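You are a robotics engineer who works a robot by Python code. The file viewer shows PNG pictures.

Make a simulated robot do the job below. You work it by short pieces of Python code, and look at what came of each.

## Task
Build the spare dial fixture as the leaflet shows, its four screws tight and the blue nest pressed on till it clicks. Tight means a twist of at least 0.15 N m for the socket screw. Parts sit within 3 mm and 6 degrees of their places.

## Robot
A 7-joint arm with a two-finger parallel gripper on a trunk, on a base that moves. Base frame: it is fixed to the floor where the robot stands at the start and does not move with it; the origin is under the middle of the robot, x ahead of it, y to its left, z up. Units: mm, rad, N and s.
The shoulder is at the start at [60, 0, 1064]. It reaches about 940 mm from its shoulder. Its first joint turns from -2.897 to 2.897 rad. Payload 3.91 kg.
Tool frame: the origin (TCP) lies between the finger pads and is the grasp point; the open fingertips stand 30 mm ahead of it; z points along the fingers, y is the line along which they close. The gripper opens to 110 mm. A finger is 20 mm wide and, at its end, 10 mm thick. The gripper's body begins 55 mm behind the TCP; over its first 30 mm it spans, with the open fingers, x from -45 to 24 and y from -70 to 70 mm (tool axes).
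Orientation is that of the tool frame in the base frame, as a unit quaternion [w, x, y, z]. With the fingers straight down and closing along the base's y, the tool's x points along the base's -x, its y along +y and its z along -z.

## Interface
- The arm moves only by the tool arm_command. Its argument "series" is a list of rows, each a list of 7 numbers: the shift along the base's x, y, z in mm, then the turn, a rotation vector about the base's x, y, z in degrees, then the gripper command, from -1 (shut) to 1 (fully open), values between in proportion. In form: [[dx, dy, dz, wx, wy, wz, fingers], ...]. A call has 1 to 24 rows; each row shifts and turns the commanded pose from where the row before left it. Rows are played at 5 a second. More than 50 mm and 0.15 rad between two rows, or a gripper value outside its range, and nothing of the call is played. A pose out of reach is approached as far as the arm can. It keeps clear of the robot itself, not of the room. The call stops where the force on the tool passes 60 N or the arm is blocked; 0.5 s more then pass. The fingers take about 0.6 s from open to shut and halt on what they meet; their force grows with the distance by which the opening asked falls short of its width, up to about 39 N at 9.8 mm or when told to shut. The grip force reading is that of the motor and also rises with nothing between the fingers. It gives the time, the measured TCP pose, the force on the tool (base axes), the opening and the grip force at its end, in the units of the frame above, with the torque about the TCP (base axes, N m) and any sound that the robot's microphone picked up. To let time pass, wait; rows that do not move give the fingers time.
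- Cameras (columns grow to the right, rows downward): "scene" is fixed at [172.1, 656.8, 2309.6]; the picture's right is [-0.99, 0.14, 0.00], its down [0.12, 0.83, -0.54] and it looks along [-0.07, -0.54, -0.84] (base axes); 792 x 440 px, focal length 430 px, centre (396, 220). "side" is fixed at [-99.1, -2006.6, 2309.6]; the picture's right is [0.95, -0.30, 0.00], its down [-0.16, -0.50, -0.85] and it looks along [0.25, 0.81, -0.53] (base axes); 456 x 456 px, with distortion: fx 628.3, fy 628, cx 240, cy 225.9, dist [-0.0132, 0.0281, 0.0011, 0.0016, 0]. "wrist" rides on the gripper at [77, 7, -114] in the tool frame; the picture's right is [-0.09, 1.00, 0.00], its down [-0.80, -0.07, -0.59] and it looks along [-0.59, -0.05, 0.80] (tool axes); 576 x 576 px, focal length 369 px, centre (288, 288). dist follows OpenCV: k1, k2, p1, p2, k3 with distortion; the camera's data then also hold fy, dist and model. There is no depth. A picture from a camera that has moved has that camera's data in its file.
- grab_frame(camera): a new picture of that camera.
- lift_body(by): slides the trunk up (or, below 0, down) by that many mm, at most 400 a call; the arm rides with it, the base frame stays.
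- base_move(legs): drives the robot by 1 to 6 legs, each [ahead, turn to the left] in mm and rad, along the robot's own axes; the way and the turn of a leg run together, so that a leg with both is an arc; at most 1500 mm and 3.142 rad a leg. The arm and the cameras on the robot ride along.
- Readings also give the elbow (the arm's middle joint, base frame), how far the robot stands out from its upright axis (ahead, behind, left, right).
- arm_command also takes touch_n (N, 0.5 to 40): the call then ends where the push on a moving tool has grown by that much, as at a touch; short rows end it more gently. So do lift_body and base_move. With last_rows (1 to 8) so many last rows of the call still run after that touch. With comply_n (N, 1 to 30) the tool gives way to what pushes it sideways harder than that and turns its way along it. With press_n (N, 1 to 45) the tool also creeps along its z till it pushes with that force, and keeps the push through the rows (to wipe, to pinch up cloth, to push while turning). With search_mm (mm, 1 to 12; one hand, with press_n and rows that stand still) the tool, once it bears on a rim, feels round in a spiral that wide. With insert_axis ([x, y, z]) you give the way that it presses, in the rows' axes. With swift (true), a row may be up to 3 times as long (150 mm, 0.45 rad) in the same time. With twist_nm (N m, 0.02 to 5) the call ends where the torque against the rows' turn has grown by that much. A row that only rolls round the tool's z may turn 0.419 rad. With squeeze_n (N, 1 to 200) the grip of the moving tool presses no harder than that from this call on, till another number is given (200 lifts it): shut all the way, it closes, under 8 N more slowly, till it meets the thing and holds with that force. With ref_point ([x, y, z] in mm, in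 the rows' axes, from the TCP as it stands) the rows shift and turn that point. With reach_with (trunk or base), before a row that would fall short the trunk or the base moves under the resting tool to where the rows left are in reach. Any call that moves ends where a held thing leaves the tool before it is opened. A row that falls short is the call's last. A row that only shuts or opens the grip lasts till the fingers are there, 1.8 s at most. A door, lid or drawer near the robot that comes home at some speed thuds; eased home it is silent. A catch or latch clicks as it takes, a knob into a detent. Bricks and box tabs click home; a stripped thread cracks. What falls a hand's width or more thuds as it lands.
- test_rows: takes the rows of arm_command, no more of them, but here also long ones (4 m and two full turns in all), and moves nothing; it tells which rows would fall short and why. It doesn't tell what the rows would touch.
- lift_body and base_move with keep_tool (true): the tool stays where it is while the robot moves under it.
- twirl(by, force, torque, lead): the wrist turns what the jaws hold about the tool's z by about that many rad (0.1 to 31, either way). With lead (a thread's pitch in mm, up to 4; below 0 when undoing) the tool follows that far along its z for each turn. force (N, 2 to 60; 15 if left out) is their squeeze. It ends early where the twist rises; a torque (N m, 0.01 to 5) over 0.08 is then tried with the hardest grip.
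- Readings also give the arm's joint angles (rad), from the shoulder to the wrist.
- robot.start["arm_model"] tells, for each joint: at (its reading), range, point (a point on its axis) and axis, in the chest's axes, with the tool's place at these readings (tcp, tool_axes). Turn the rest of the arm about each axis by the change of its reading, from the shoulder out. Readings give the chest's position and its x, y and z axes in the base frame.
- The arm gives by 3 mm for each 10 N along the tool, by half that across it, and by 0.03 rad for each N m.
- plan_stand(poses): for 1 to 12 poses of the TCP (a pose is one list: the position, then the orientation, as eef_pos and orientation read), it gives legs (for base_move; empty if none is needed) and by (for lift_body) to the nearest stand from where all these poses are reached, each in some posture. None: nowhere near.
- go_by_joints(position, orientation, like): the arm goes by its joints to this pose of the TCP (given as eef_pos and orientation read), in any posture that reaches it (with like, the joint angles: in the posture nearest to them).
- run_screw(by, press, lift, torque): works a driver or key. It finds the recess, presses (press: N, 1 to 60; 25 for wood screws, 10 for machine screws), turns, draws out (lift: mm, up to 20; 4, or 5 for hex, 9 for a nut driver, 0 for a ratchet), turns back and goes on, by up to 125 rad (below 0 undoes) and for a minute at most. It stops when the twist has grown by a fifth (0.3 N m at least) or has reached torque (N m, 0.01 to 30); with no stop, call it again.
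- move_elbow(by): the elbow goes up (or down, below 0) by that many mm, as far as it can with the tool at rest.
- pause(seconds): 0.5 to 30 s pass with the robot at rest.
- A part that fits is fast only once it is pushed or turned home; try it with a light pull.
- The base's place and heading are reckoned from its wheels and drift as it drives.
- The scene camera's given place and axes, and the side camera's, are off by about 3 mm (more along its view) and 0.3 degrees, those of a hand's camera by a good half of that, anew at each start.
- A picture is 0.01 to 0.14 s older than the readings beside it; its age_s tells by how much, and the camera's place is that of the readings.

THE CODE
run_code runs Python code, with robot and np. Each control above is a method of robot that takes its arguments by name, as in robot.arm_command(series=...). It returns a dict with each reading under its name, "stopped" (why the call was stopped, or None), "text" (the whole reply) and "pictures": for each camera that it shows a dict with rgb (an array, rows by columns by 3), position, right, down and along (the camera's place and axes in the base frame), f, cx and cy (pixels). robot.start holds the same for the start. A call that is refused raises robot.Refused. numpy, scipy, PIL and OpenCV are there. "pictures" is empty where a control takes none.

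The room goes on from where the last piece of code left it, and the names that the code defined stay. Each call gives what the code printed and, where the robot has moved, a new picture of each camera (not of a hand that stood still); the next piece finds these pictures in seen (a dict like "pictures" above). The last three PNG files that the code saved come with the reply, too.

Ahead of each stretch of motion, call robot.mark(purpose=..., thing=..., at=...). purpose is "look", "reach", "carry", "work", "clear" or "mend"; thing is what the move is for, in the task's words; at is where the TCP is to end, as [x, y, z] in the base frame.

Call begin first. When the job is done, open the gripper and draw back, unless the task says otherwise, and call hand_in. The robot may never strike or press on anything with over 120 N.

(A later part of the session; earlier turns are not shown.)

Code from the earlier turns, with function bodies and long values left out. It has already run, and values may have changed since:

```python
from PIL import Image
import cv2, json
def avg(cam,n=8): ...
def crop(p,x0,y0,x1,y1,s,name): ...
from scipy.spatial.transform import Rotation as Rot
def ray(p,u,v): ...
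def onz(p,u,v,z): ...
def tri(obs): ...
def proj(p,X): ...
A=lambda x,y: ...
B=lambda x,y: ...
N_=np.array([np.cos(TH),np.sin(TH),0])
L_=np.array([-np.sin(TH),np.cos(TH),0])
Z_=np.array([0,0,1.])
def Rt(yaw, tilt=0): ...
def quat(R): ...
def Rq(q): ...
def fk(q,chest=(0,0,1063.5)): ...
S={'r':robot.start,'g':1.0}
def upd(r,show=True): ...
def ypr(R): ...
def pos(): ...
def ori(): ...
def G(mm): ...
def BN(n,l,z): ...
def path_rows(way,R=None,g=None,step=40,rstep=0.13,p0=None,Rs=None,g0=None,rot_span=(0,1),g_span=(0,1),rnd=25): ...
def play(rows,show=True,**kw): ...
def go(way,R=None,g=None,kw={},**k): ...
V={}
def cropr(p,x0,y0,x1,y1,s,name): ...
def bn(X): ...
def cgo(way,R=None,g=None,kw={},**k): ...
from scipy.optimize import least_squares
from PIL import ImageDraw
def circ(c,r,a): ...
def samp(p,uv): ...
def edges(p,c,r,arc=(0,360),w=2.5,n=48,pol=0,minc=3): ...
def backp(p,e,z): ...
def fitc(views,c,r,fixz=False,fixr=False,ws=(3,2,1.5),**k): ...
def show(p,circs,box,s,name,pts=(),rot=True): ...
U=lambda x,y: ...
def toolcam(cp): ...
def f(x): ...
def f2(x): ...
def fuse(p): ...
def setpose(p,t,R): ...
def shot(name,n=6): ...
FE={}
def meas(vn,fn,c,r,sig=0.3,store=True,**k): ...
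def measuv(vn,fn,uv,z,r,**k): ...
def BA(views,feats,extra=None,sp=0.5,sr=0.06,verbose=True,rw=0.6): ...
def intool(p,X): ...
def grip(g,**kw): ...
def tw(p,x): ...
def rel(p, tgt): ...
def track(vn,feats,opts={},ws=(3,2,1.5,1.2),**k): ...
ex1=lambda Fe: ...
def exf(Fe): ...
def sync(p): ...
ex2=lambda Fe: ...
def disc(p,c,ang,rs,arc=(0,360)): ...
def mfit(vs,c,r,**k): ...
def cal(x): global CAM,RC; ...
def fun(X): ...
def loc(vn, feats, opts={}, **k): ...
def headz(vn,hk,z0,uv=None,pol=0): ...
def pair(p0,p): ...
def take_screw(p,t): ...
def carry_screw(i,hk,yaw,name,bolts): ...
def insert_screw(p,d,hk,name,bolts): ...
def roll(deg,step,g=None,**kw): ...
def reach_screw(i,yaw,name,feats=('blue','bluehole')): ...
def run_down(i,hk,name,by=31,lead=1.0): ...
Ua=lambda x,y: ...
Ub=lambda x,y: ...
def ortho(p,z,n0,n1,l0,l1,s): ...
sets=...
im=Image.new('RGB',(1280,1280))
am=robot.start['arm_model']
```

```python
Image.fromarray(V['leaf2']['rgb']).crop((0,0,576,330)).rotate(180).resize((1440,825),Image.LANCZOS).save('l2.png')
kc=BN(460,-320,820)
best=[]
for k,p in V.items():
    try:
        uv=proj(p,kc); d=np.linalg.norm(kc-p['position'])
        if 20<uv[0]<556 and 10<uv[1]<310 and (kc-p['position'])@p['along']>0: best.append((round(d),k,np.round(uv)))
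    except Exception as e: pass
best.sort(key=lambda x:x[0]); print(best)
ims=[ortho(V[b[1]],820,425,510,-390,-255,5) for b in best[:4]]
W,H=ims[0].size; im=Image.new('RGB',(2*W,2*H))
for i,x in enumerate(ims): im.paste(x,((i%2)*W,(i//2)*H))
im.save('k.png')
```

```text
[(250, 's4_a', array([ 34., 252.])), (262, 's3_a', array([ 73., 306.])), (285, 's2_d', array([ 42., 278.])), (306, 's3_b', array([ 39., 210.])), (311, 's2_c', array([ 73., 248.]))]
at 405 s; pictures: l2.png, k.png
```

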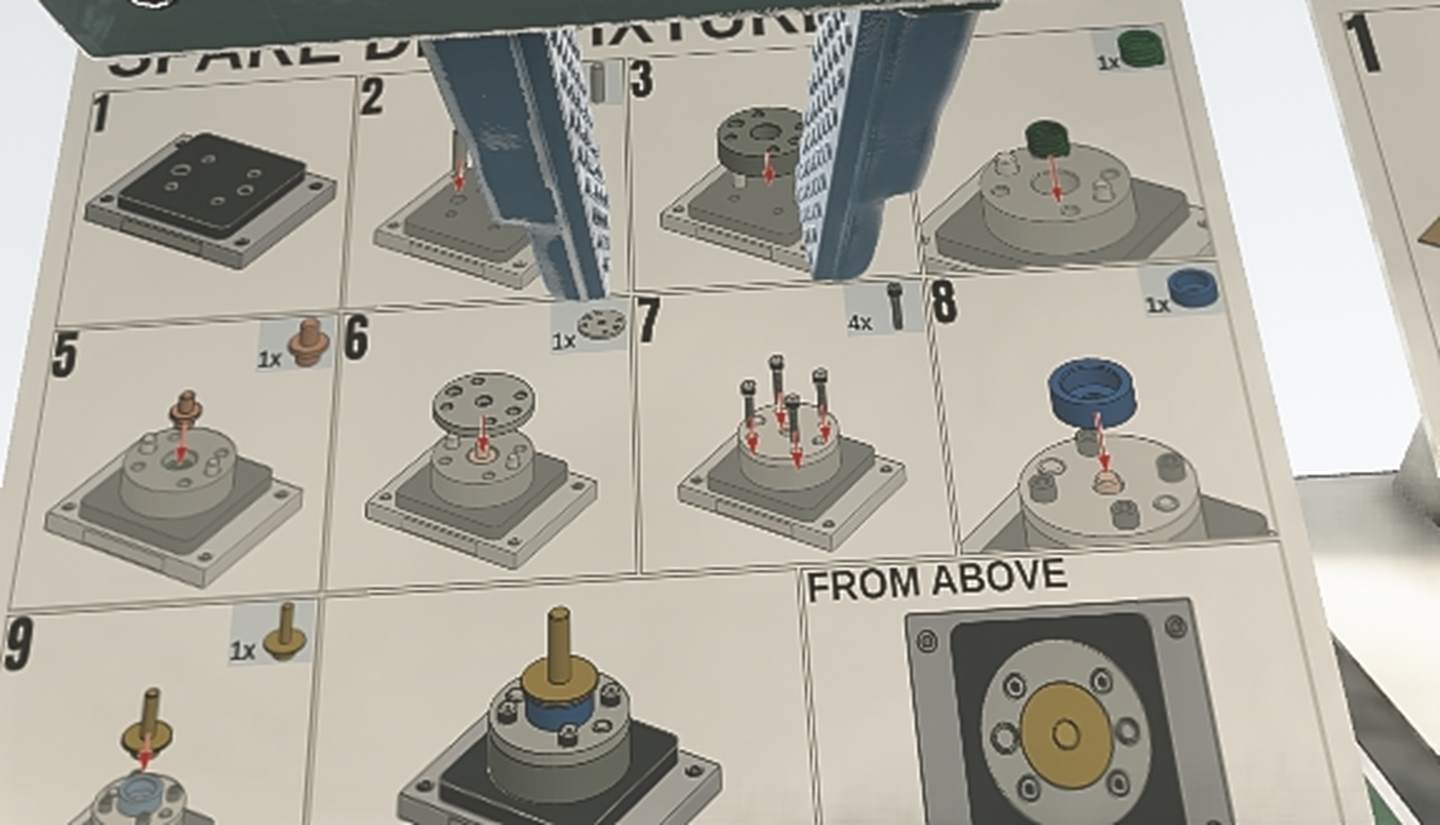

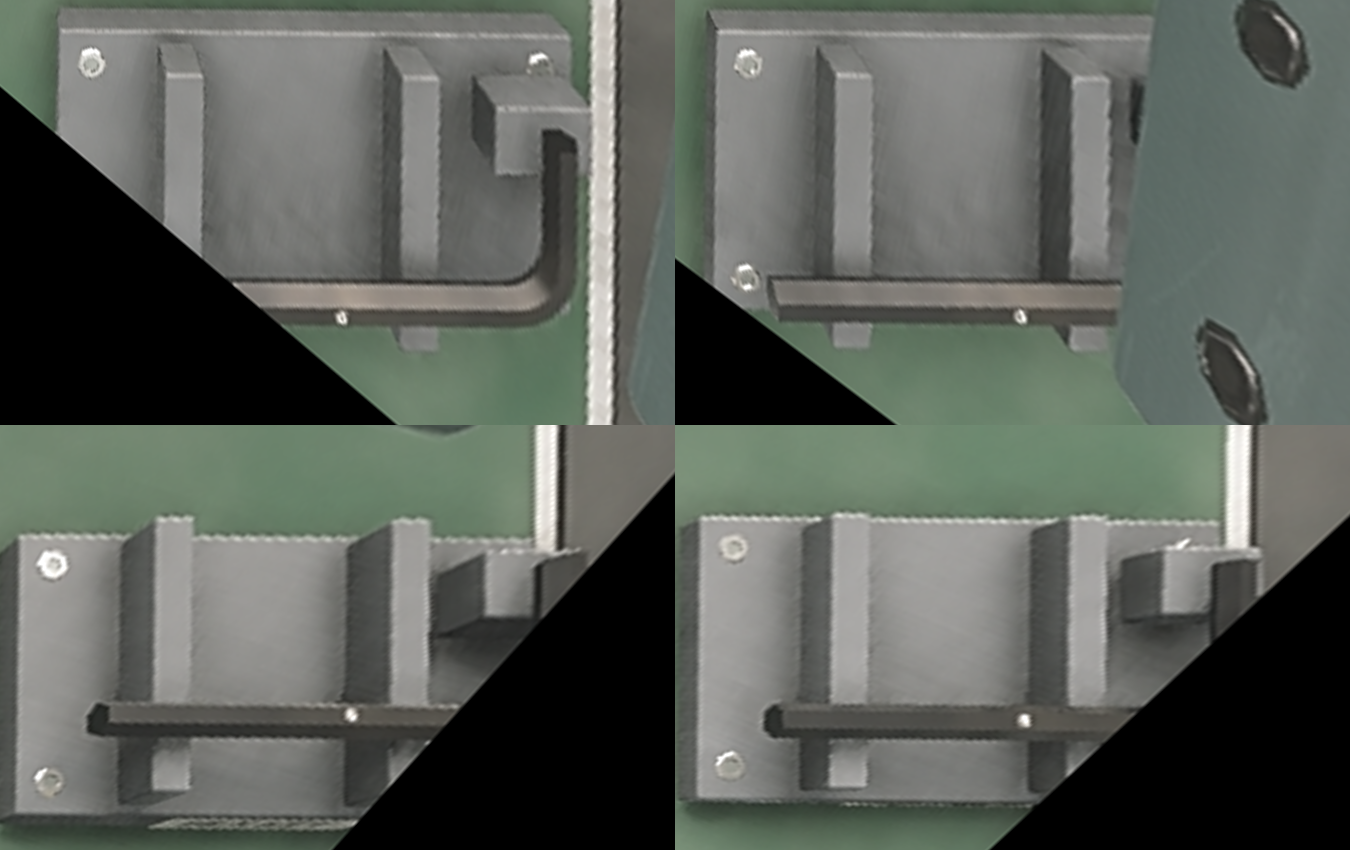

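```python
def Rz(d): return Rot.from_euler('z',d,degrees=True).as_matrix()
c30,s30=np.cos(np.pi/6),.5
RK=Rz(-0.5)@np.array([-L_,-c30*N_-s30*Z_,s30*N_-c30*Z_]).T
KP=BN(450.8,-316,820.2)
TK=KP-26.2*RK[:,2]
def RU(h):
    hv=Rz(h)@N_; return np.array([np.cross(Z_,hv),c30*Z_+s30*hv,-s30*Z_+c30*hv]).T
TIP=np.array([51,-26.8,41.7])
def rows_to(poses,p0=None,R0_=None):
    p=pos() if p0 is None else p0; R=ori() if R0_ is None else R0_; rows=[]
    for P,Q in poses:
        rows.append([*map(float,P-p),*map(float,np.degrees(Rot.from_matrix(Q@R.T).as_rotvec())),S['g']]); p,R=P,Q
    return rows
def use(hole,h,z=872): 
    X=FE[hole][0].copy(); X[2]=z; R=RU(h); return X-R@TIP,R
pre=[(pos()+[0,0,30],ori()),(BN(470,-200,935),Rt(20)),(TK-40*RK[:,2],RK),(TK,RK),(TK+[0,0,60],RK)]
print(robot.test_rows(series=rows_to(pre))['text'])
for hole,hs in [('h3',[87,60]),('h1',[115,85]),('h2',[100,80]),('h4',[129,105]),('h4',[69,45])]:
    r=robot.test_rows(series=rows_to(pre+[use(hole,hs[0],900)]+[use(hole,h,863) for h in hs])); print(hole,hs,r['text'])
CH=np.array(S['r']['chest position'])
lo,hi=np.array(am['range']).T
def ik(P,R,q0,w=0.02,ch=None):
    ch=CH if ch is None else ch
    def f(q):
        t,Rr,_=fk(q,ch); return np.r_[(t-P)/5,Rot.from_matrix(Rr@R.T).as_rotvec()*60,w*(q-q0)]
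    s=least_squares(f,np.clip(q0,lo+1e-3,hi-1e-3),bounds=(lo,hi)); return s.x,np.abs(s.fun[:6]).max()
def follow(poses,q=None):
    q=np.array(S['r']['joint angles']) if q is None else q; p,R,_=fk(q,CH)
    for P,Q in poses:
        rv=Rot.from_matrix(Q@R.T).as_rotvec()
        for u in np.linspace(0,1,9)[1:]: q,e=ik(p+(P-p)*u,Rot.from_rotvec(rv*u).as_matrix()@R,q)
        p,R=P,Q; pts=fk(q,CH)[2]; print(np.round(q,2),round(e,2),'elbow',bn(pts[3]),'wrist',bn(pts[5]))
    return q
qk=follow(pre)
q2=follow([use('h3',87,900),use('h3',87,863),use('h3',60,863),use('h1',115,863),use('h1',85,863),use('h2',100,863),use('h4',129,863),use('h4',69,863),use('h4',45,863)],qk)
```

```text
every row is in reach
h3 [87, 60] every row is in reach
h1 [115, 85] every row is in reach
h2 [100, 80] every row is in reach
h4 [129, 105] every row is in reach
h4 [69, 45] every row is in reach
[-0.52  0.3  -0.3   2.38  0.14  0.49  0.86] 0.0 elbow [ 268.156  -42.003 1417.246] wrist [ 456.841  -97.674 1125.237]
[-0.04  0.32 -0.07  2.24  0.04  0.58 -0.4 ] 0.0 elbow [ 268.459 -105.613 1412.827] wrist [ 470.02  -199.999 1140.   ]
[ 1.17  0.59  0.7   2.43 -0.88 -0.09 -1.68] 0.0 elbow [ 148.906 -285.205 1363.996] wrist [ 315.21  -314.799 1055.069]
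[ 0.94  0.65  0.48  2.38 -0.78 -0.2  -1.75] 0.0 elbow [ 202.299 -295.407 1345.883] wrist [ 335.21  -314.974 1020.428]
[ 1.26  0.58  0.86  2.39 -0.83  0.02 -1.68] 0.0 elbow [ 134.197 -281.745 1367.584] wrist [ 335.21  -314.974 1080.428]
[ 0.85  0.98  0.86  1.79  0.27  1.13 -0.59] 0.0 elbow [ 258.109 -351.137 1256.346] wrist [ 540.872 -353.607 1046.56 ]
[ 0.83  1.05  0.83  1.78  0.24  1.09 -0.62] 0.0 elbow [ 268.282 -360.63  1232.307] wrist [ 540.872 -353.607 1009.56 ]
[ 1.07  1.    0.9   2.05  0.47  0.68 -0.64] 0.0 elbow [ 189.102 -376.829 1250.469] wrist [ 444.462 -349.893 1009.56 ]
[ 0.65  1.05  0.85  1.81  0.05  1.27 -0.69] 0.0 elbow [ 320.445 -330.298 1232.381] wrist [ 584.664 -263.15  1009.56 ]
[ 0.91  0.98  0.87  2.03  0.28  0.91 -0.66] 0.0 elbow [ 239.554 -360.126 1254.206] wrist [ 487.169 -307.158 1009.56 ]
[ 0.81  1.03  0.82  1.82  0.13  1.21 -0.69] 0.0 elbow [ 270.877 -356.279 1237.928] wrist [ 538.282 -338.593 1009.56 ]
[ 0.46  1.14  0.85  1.55 -0.04  1.5  -0.7 ] 0.0 elbow [ 379.674 -297.272 1201.267] wrist [ 666.541 -227.091 1009.559]
[ 0.96  1.01  0.91  2.06  0.42  0.7  -0.62] 0.0 elbow [ 224.725 -368.987 1247.969] wrist [ 476.739 -308.809 1009.56 ]
[ 1.23  1.1   1.09  2.32  0.63  0.23 -0.69] 0.0 elbow [ 139.494 -397.639 1221.606] wrist [ 395.35  -281.251 1009.56 ]
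at 405 s; pictures: scene, wrist, side
```

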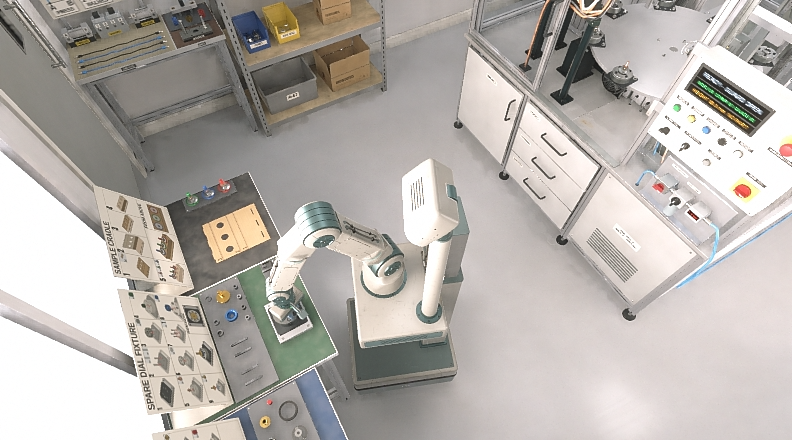

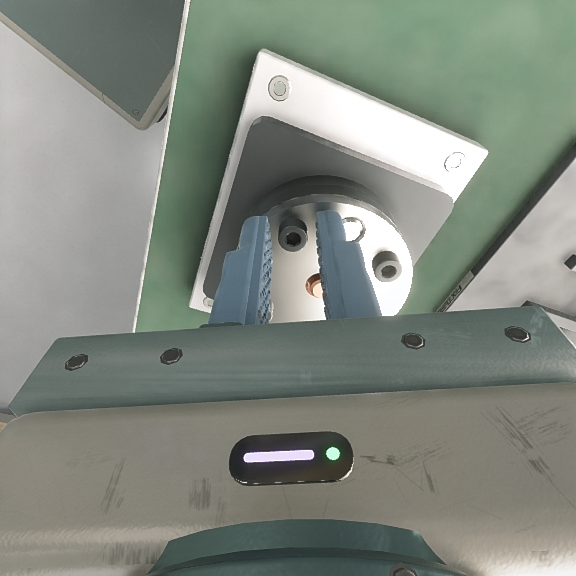

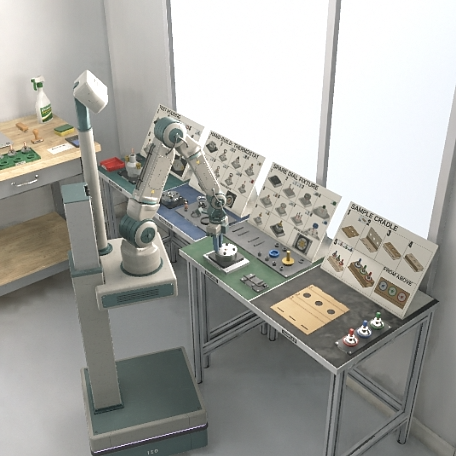

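```python
HS=['h1','h2','h3','h4']
def top(h,z=866.3): X=FE[h][0].copy(); X[2]=z; return X
def fake(t,R):
    p={k:V['s4_e'][k] for k in('f','cx','cy')}; setpose(p,t,R); return p
for n,l,z,y in [(470,-170,915,-30),(475,-180,915,-25),(480,-180,912,-30),(480,-175,915,-35)]:
    p=fake(BN(n,l,z),Rt(y)); print((n,l,z,y),[np.round(proj(p,top(h))).tolist() for h in HS],[np.round(proj(p,FE[b][0])).tolist() for b in ['b1','b2','b3','b4']])
```

```text
(470, -170, 915, -30) [[353.0, 61.0], [286.0, 164.0], [366.0, 217.0], [439.0, 132.0]] [[359.0, -96.0], [211.0, 178.0], [338.0, 253.0], [508.0, 54.0]]
(475, -180, 915, -25) [[376.0, 34.0], [296.0, 138.0], [372.0, 202.0], [454.0, 118.0]] [[392.0, -125.0], [212.0, 152.0], [335.0, 243.0], [524.0, 51.0]]
(480, -180, 912, -30) [[349.0, 17.0], [279.0, 133.0], [364.0, 192.0], [442.0, 97.0]] [[356.0, -149.0], [201.0, 156.0], [335.0, 238.0], [515.0, 20.0]]
(480, -175, 915, -35) [[322.0, 27.0], [266.0, 144.0], [355.0, 193.0], [422.0, 94.0]] [[320.0, -136.0], [199.0, 170.0], [336.0, 238.0], [495.0, 9.0]]
at 405 s; pictures: none, as the robot has not moved
```

```python
sync(V['s4_e'])
robot.mark(purpose='reach',thing='hex key for the socket screws',at=TK.tolist())
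p0=S['cmd'].copy()
cgo([p0+[0,0,24],BN(480,-176,915)],Rt(-35),G(20),rot_span=(0.3,1),rnd=10,step=30)
p=shot('k_a',10); loc('k_a',['b2','b4','crim'],pol=1)
ortho(p,866.3,435,520,-170,-85,11).save('o1.png')
```

```text
t 406.7 pos [511.1, 19.3, 914.5] ypr [-35.28   0.07   0.22] F [0.2, -0.5, 0.2] T [-0.03, 0.02, 0.0] gap 19.8 gf 0.1 stop None {"joints allow a turn about the tool's z of": [3.316, -4.712], 'stops so far': '1, the hardest at 91 N'}
   read-cmd [ 0.208  0.173 -0.5  ] bn [ 480.258 -175.919  914.5  ]
k_a fused [ 480.308 -175.269  914.289] [-35.27   0.08   0.19] src-cmd [[0.3, 0.1, -0.5], [0.9, 0.4, -0.5], [-0.3, 1.7, -1.2]] [[-35.28, 0.07, 0.22], [-35.33, 0.07, 0.22], [-35.2, 0.1, 0.13]] q [-0.258, 0.379, -0.237, 2.253, 0.182, 0.525, 0.496]
drop crim 12 45.26756961588492
k_a loc [ 479.829 -175.397  914.037] d [-0.479 -0.127 -0.252] res [-0.07 -0.16 -0.02  0.08]
at 407 s; pictures: scene, wrist, side, o1.png
```

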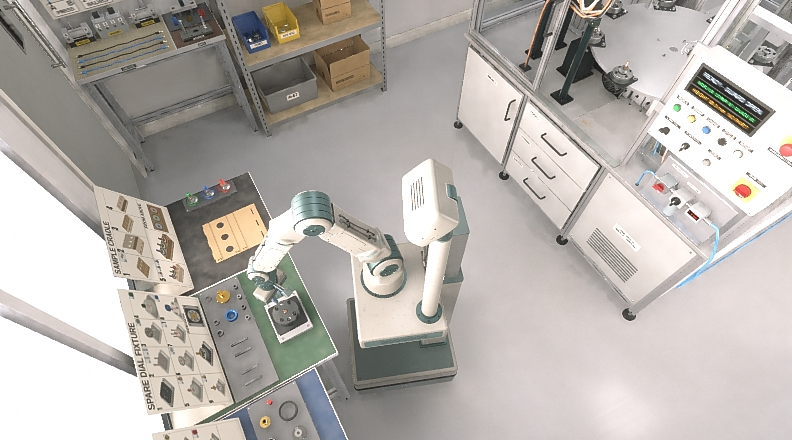

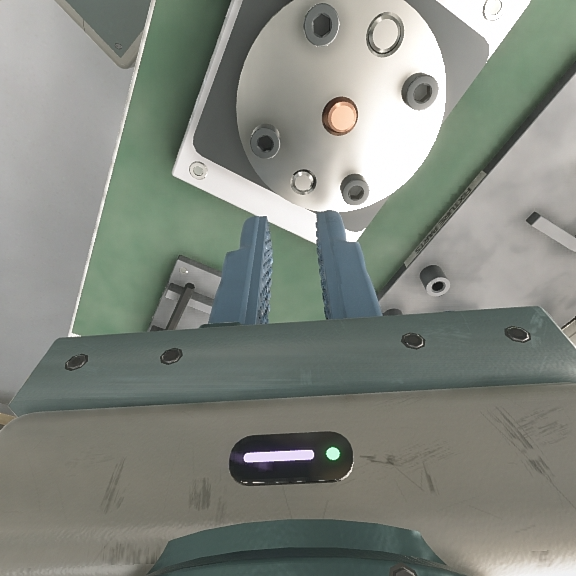

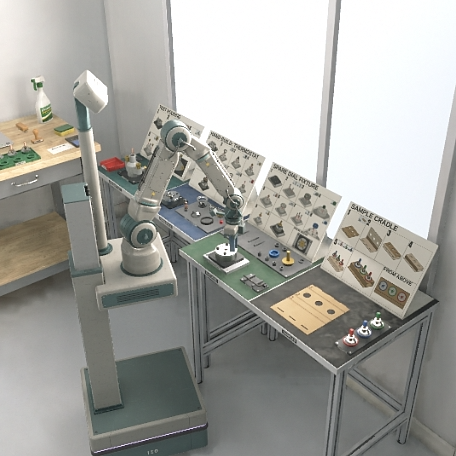

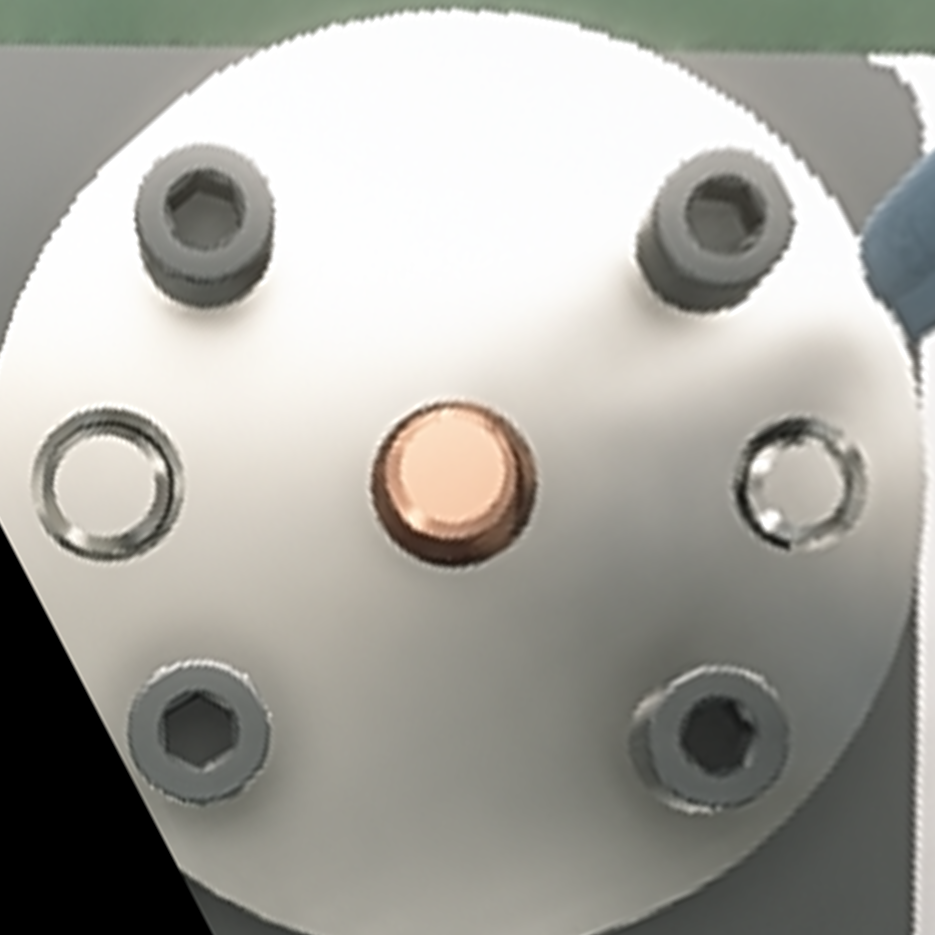

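```python
p=V['k_a']; HT={}
ims=[]
for h in HS:
    c,r=mfit([p],top(h),3.7,fixz=True,pol=1,ws=(2.5,2,1.5)); HT[h]=c
    n,l,_=bn(c); im=np.array(ortho(p,865.6,n-6,n+6,l-6,l+6,40)).astype(float)
    g=im.mean(2); a,b=np.percentile(g[100:380,100:380],[1,97]); im=Image.fromarray(np.clip((im-a)/(b-a)*230+10,0,255).astype(np.uint8)); ImageDraw.Draw(im).text((5,5),h,fill=(255,0,0)); ims.append(im)
im=Image.new('RGB',(960,960))
for i,x in enumerate(ims): im.paste(x,((i%2)*480,(i//2)*480))
im.save('k.png')
```

```text
[ 453.921 -103.027  866.3  ] 3.48 0.11 [48]
[ 453.191 -150.12   866.3  ] 3.41 0.14 [48]
[ 500.5   -150.931  866.3  ] 3.66 0.05 [48]
[ 500.969 -103.563  866.3  ] 3.7 0.04 [48]
at 407 s; pictures: k.png
```

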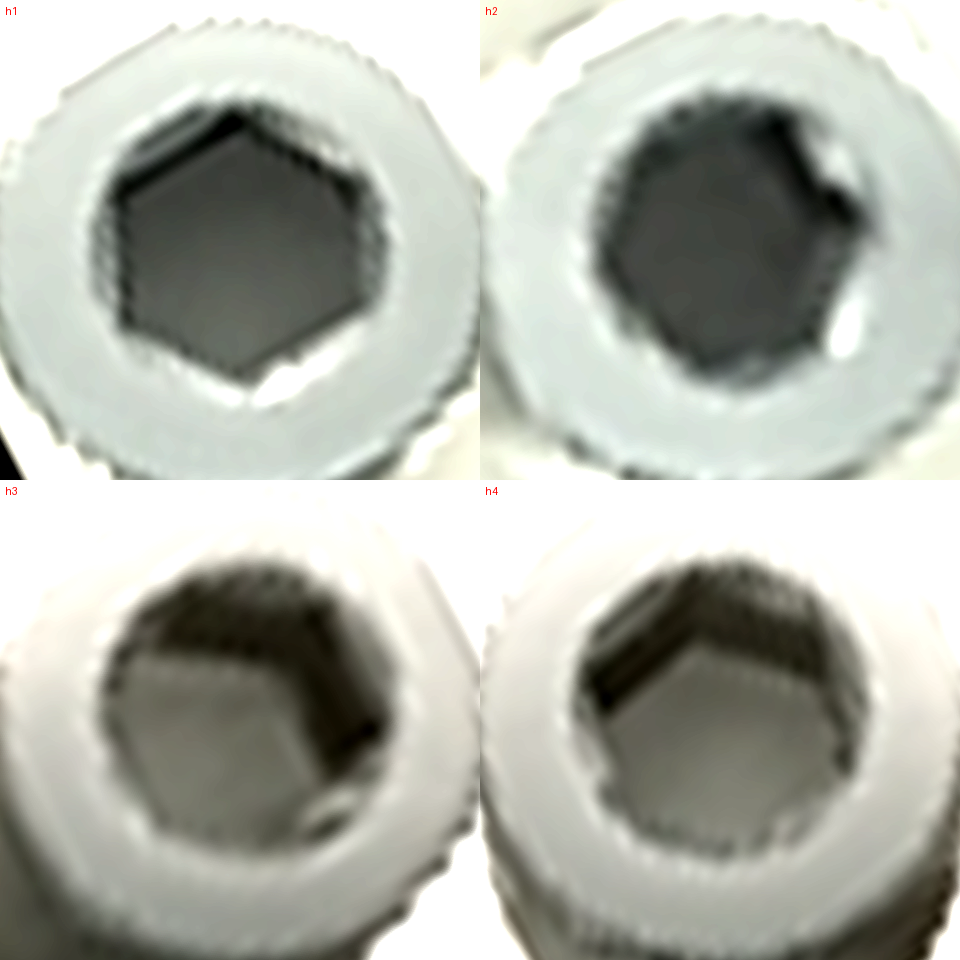

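```python
from scipy import ndimage as ndi
def hexdir(p,c,rmax=3.15,z=865.6):
    n,l,_=bn(c); g=np.array(ortho(p,z,n-6,n+6,l-6,l+6,20)).astype(float).mean(2)
    gy=ndi.gaussian_filter(g,4,order=(1,0)); gx=ndi.gaussian_filter(g,4,order=(0,1))
    yy,xx=np.mgrid[:g.shape[0],:g.shape[1]]; m=np.hypot(xx-120,yy-120)<rmax*20
    a=np.arctan2(-gx,-gy); w=np.hypot(gx,gy); w=np.minimum(w,np.percentile(w[m],90))**2
    z_=(w*np.exp(6j*a))[m].sum()/w[m].sum(); return round((np.degrees(np.angle(z_))/6+30)%60,1),round(abs(z_),2)
for h in HS: print(h,hexdir(V['k_a'],HT[h]),hexdir(V['k_a'],HT[h],2.8))
cgo([BN(455,-255,915),TK-22*RK[:,2]+[0,0,25],TK-22*RK[:,2]],RK,G(13),rstep=0.148,rot_span=(0,0.93),rnd=30)
p=shot('k_b',10)
ortho(p,820.2,425,510,-390,-255,8).save('o1.png')
```

```text
h1 (np.float64(59.3), np.float64(0.47)) (np.float64(58.1), np.float64(0.3))
h2 (np.float64(41.0), np.float64(0.34)) (np.float64(38.6), np.float64(0.4))
h3 (np.float64(20.7), np.float64(0.4)) (np.float64(20.6), np.float64(0.49))
h4 (np.float64(10.8), np.float64(0.47)) (np.float64(11.5), np.float64(0.56))
t 411.2 pos [514.7, -129.3, 859.8] ypr [111.75   0.06 -29.86] F [-0.1, -0.4, -0.1] T [-0.01, 0.02, 0.01] gap 14.2 gf 0.1 stop None {"joints allow a turn about the tool's z of": [6.283, -1.92], 'stops so far': '1, the hardest at 91 N'}
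   read-cmd [ 0.128  1.134 -2.142] bn [ 427.25  -314.789  859.8  ]
k_b fused [ 426.713 -315.299  860.793] [111.76  -0.01 -29.89] src-cmd [[0.5, 1.0, -2.1], [-0.5, -0.2, -1.1], [-0.0, 0.7, -0.2]] [[111.75, 0.06, -29.86], [111.75, -0.04, -29.85], [111.78, -0.06, -29.95]] q [0.705, 0.536, 0.192, 2.407, -1.229, -0.335, -1.243]
at 411 s; pictures: scene, wrist, side, o1.png
```

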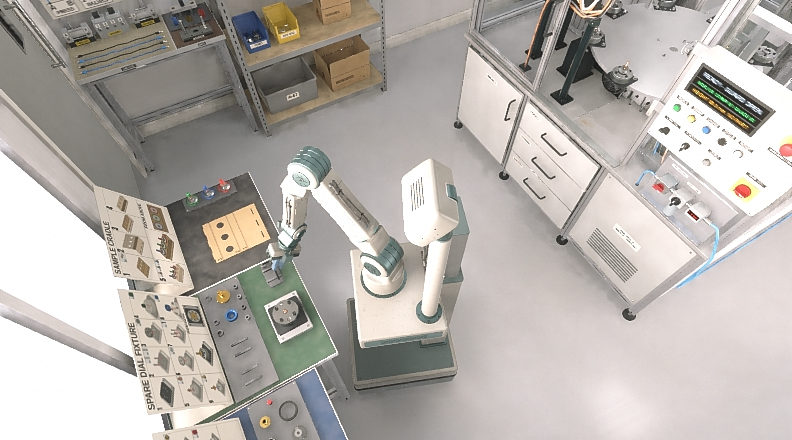

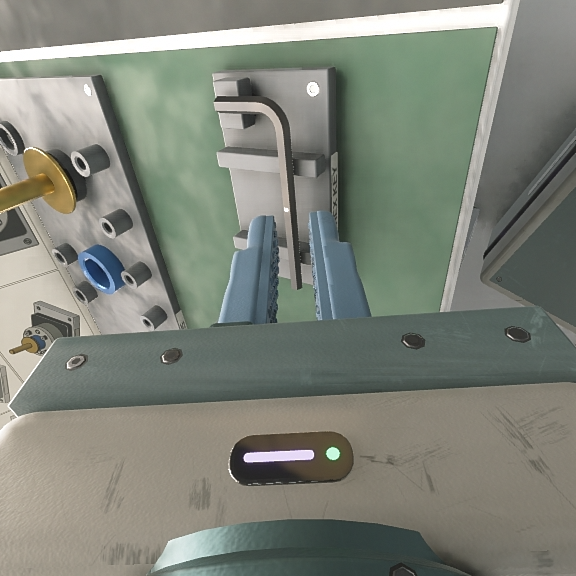

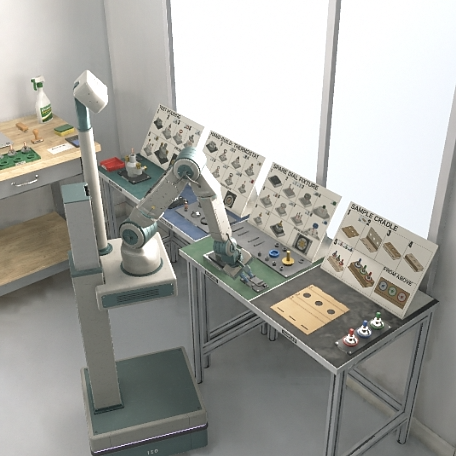

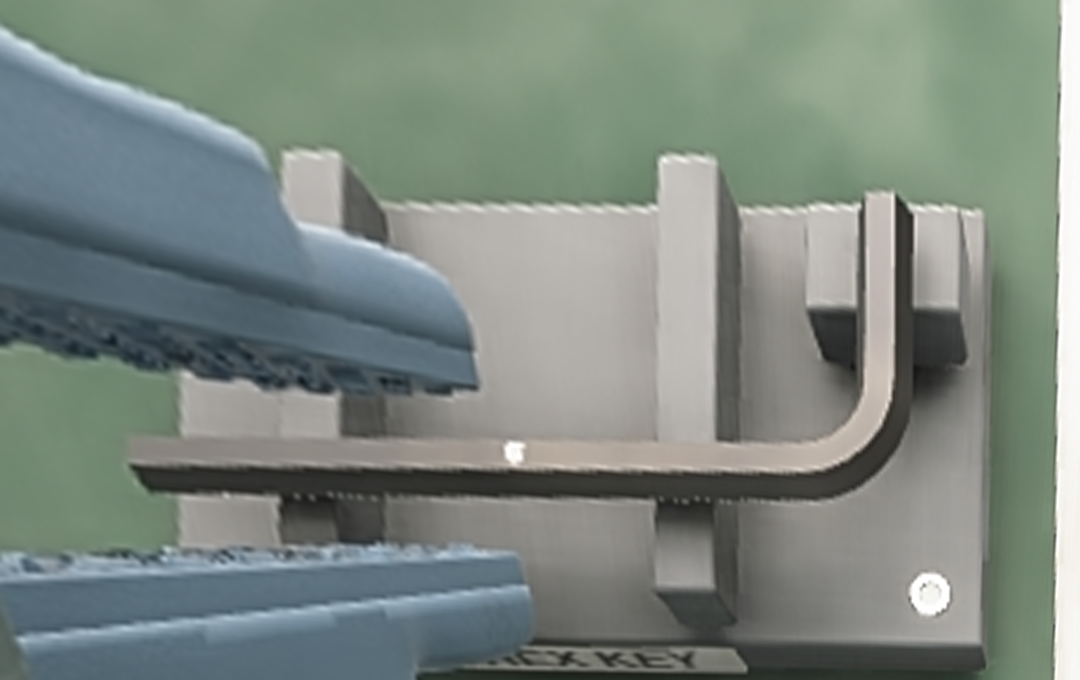

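```python
p=V['k_b']; KP=BN(451.4,-316,820.2); print(intool(p,KP))
sync(p); TK=KP-26.0*RK[:,2]
r=cgo([TK],RK,G(13),step=5,kw=dict(touch_n=4))
p=shot('k_c',10); print(intool(p,KP))
ortho(p,820.2,425,510,-390,-255,8).save('o1.png')
crop(p,180,20,400,320,4,'k.png')
```

```text
[ 0.485 -1.181 47.499]
t 412.9 pos [525.3, -126.6, 842.8] ypr [111.75   0.06 -29.86] F [0.1, -0.7, -0.1] T [0.03, 0.0, -0.03] gap 14.2 gf 0.0 stop None {"joints allow a turn about the tool's z of": [6.283, -1.92], 'stops so far': '1, the hardest at 91 N'}
   read-cmd [-0.134 -0.512  0.083] bn [ 438.082 -316.31   842.8  ]
k_c fused [ 437.842 -316.328  843.035] [111.75  -0.01 -29.93] src-cmd [[-0.3, -0.4, 0.1], [0.1, -1.0, 0.7], [-1.5, 0.1, 0.1]] [[111.75, 0.06, -29.86], [111.74, -0.01, -29.96], [111.78, -0.08, -29.97]] q [0.644, 0.595, 0.154, 2.377, -1.122, -0.356, -1.33]
[-0.45  -0.353 26.553]
at 413 s; pictures: scene, wrist, side, o1.png, k.png
```

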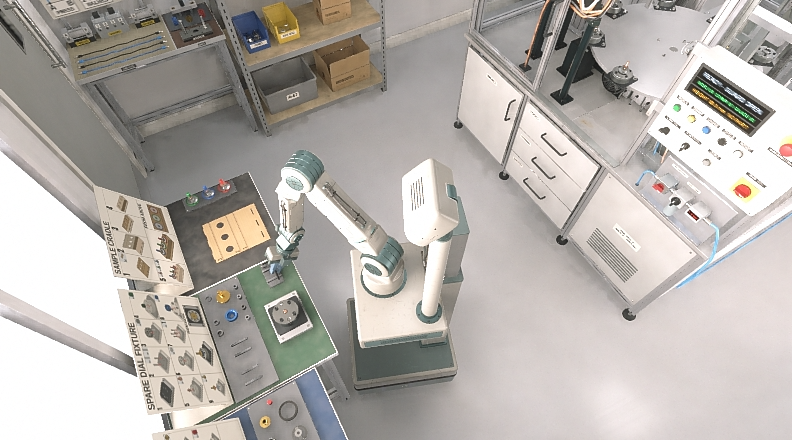

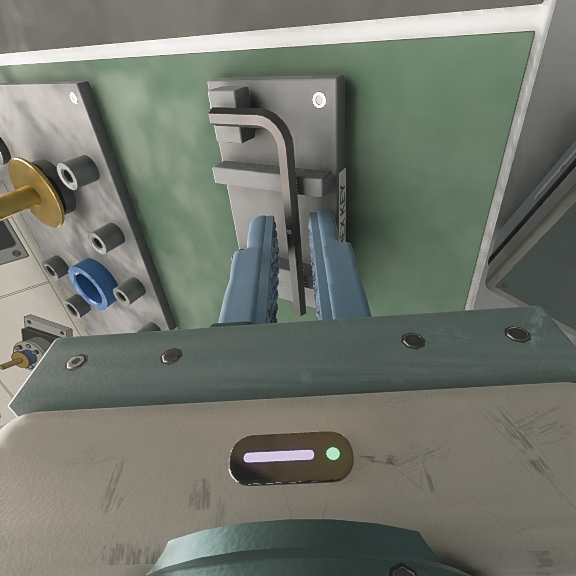

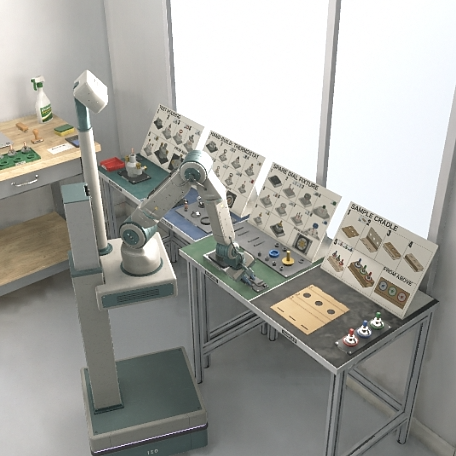

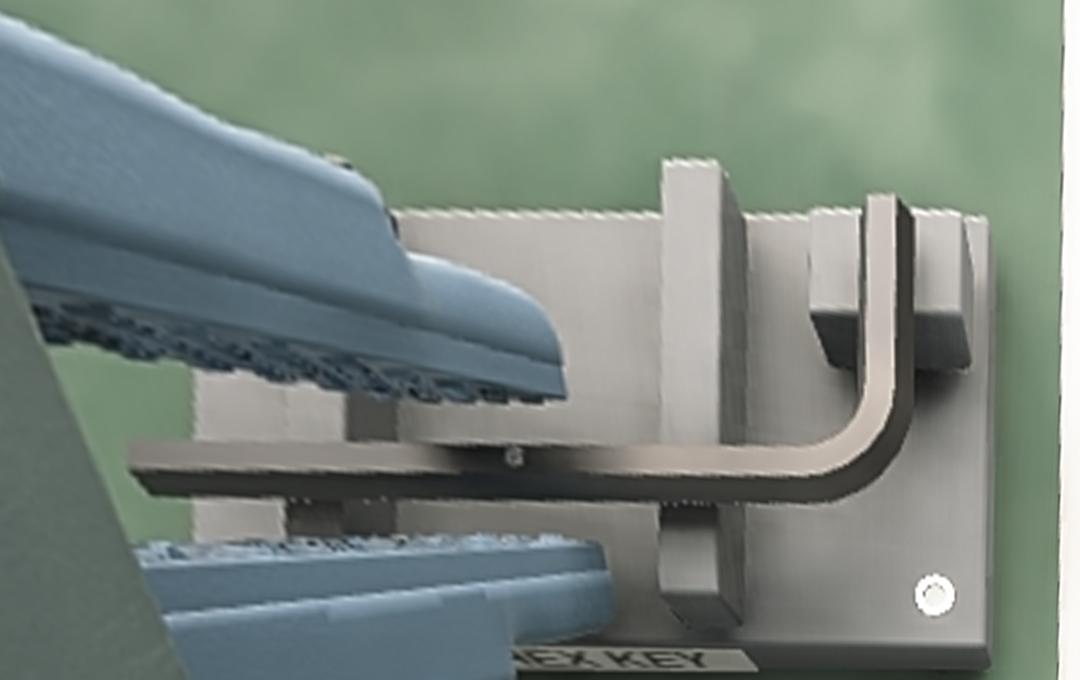

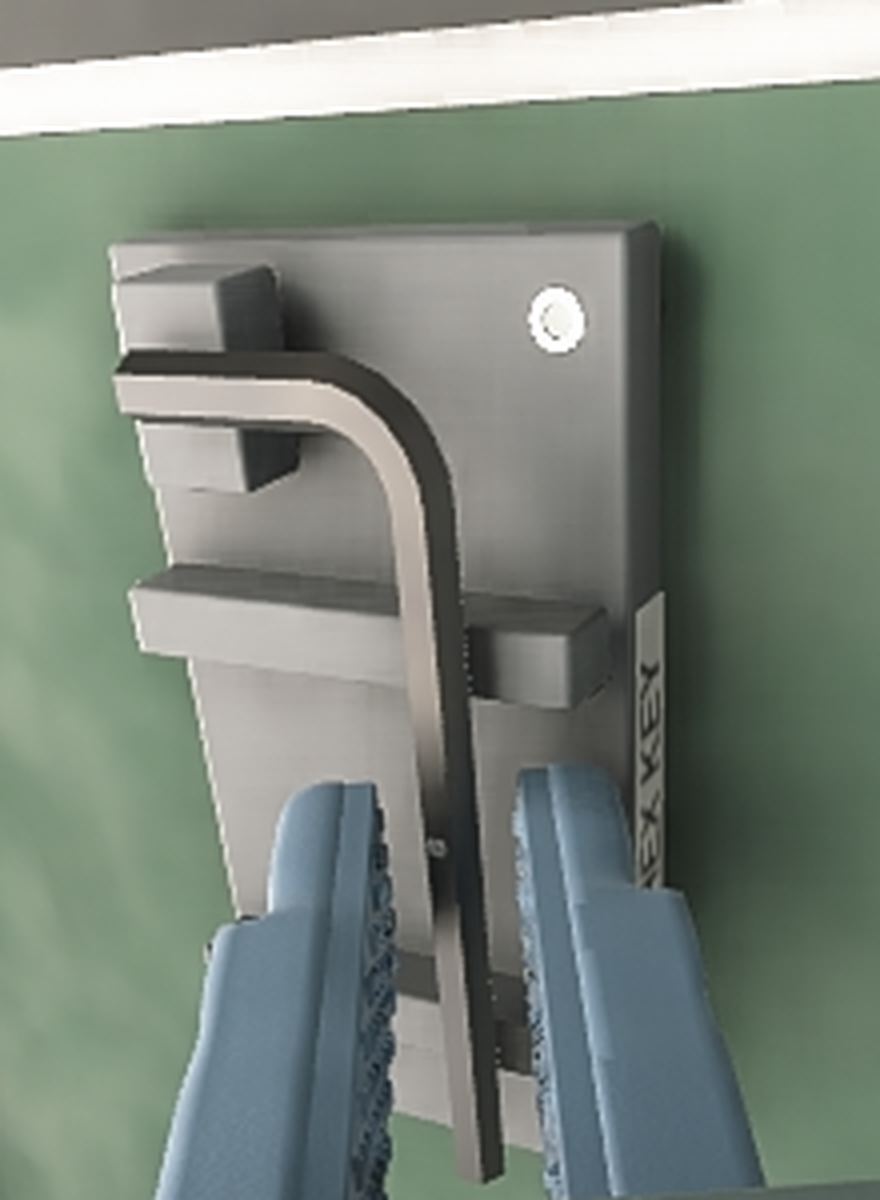

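```python
r=cgo([S['cmd']+1.3*RK[:,2]],RK,G(13),step=5,kw=dict(touch_n=4))
grip(-1)
p=shot('k_d',10); print(S['r']['text'])
KREST=(p['t'].copy(),p['Rt'].copy())
crop(p,180,20,400,320,4,'k.png')
```

```text
t 413.6 pos [526.6, -126.3, 842.4] ypr [111.59   0.02 -29.87] F [-0.2, -0.4, 0.2] T [0.01, -0.01, 0.01] gap 14.2 gf 0.1 stop None {"joints allow a turn about the tool's z of": [6.283, -1.92], 'stops so far': '1, the hardest at 91 N'}
   read-cmd [ 0.562 -0.454  0.809] bn [ 439.399 -316.525  842.4  ]
t 414.2 pos [526.1, -126.2, 842.3] ypr [111.75   0.06 -29.86] F [-0.3, -0.4, 0.2] T [0.0, -0.01, 0.01] gap 5.1 gf 39.1 stop None {'mean force': [0.11, 0.31, -0.06], "joints allow a turn about the tool's z of": [6.283, -1.92], 'stops so far': '1, the hardest at 91 N'}
k_d fused [ 438.989 -316.606  842.54 ] [111.78  -0.01 -29.88] src-cmd [[-0.1, -0.4, 0.7], [0.1, -1.0, 1.2], [-0.2, -0.8, 0.9]] [[111.75, 0.06, -29.86], [111.73, -0.05, -29.86], [111.86, -0.03, -29.91]] q [0.642, 0.597, 0.154, 2.375, -1.122, -0.354, -1.328]
t: 414.2
eef_pos: [526.1, -126.2, 842.3]
orientation: [-0.213, 0.8, -0.542, 0.145]
force: [-0.3, -0.4, 0.2]
mean force: [0.11, 0.31, -0.06]
torque: [0.0, -0.01, 0.01]
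finger_gap: 5.1
gripper_force: 39.1
joint angles: [0.642, 0.597, 0.154, 2.375, -1.122, -0.354, -1.328]
elbow: [334.4, -142.8, 1354.0]
joints allow a turn about the tool's z of: [6.283, -1.92]
trunk travel left (down, up): [-509.0, 101.0]
robot x, y, heading: [74.7, 2.9, 0.006]
stands out: [482.0, 250.0, 258.0, 258.0]
chest position: [72.7, 0.0, 1064.1]
chest axes: [[1.0, 0.0007, 0.0], [-0.0007, 1.0, 0.0], [0.0, 0.0, 1.0]]
stops so far: 1, the hardest at 91 N
at 414 s; pictures: scene, wrist, side, k.png
```

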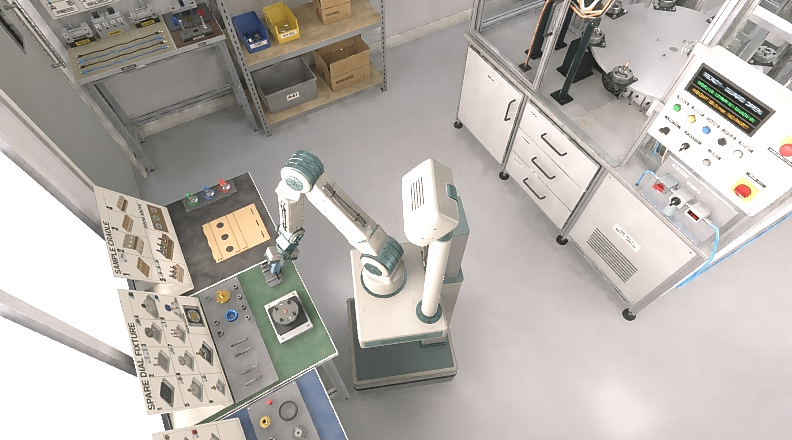

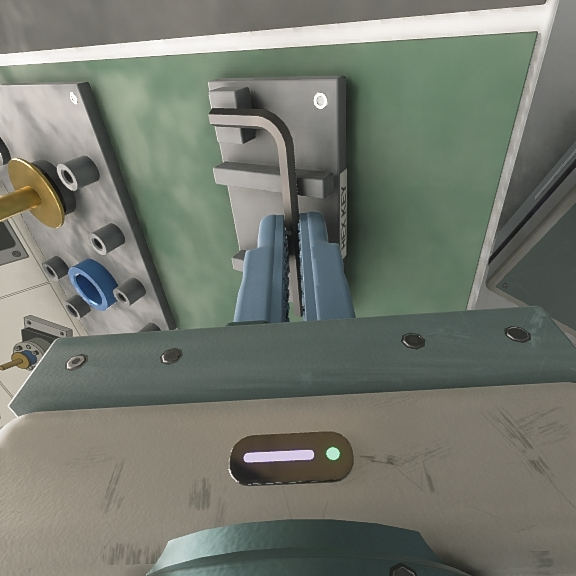

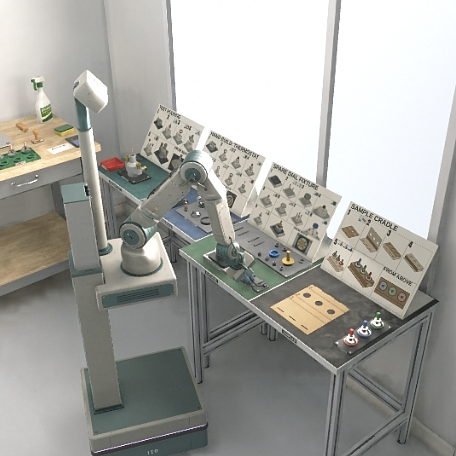

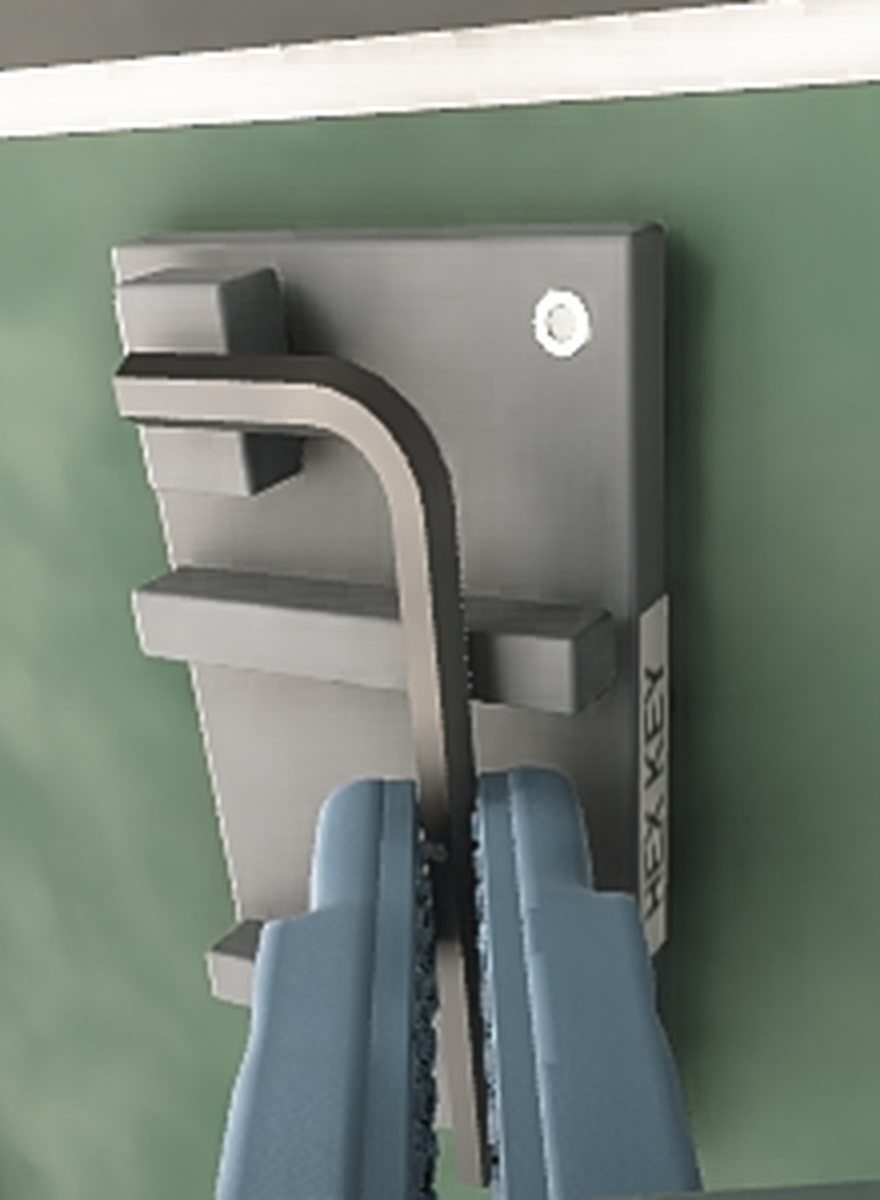

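```python
def keyframe(k):
    # k: xc,y0,z0,roll(deg about x),pitch(deg about tool y),yaw(deg about tool z),len
    R=Rot.from_rotvec(np.radians([k[3],k[4],k[5]])).as_matrix()
    ex=R@np.array([1.,0,0]); es=R@np.array([0,-c30,s30]); eu=R@np.array([0,-s30,-c30])
    o=np.array([0,k[1],k[2]])+k[0]*ex
    return o,ex,es,eu,o+k[6]*es
HX=[(3.464,0),(1.732,3),(-1.732,3),(-3.464,0),(-1.732,-3),(1.732,-3)]
def keydraw(p,k,box,s,name,extra=[]):
    o,ex,es,eu,tip=keyframe(k); im=crop(p,*box,s,name); d=ImageDraw.Draw(im)
    def dots(a,b,n,col):
        for t in np.linspace(0,1,n):
            q=(proj(p,tw(p,a+(b-a)*t))-box[:2])*s; d.ellipse([q[0]-1,q[1]-1,q[0]+1,q[1]+1],fill=col)
    for i,(a,b) in enumerate(HX):
        if i<4: dots(o+13*es+a*ex+b*eu,tip+a*ex+b*eu,10,(255,0,0))
        if i<3: a2,b2=HX[i+1]; dots(tip+a*ex+b*eu,tip+a2*ex+b2*eu,5,(0,255,0))
        if i<3: dots(o-13*ex-a*es+b*eu,o-38*ex-a*es+b*eu,10,(255,0,0))
    for c,r in extra:
        for q in (proj(p,circ(c,r,np.linspace(0,2*np.pi,37)))-box[:2])*s: d.ellipse([q[0]-1,q[1]-1,q[0]+1,q[1]+1],fill=(0,200,255))
    im.save(name); return im
p=V['k_d']; print(intool(p,BN(451.2,-365.9,820.2)),intool(p,BN(451.2,-316,820.2)))
K0=np.array([49.4,0,25.4,0,0,0,32.5])
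keydraw(p,K0,(195,90,315,210),9,'k.png');
```

```text
[49.188  0.164 25.664] [-0.71   0.545 25.451]
at 414 s; pictures: k.png
```

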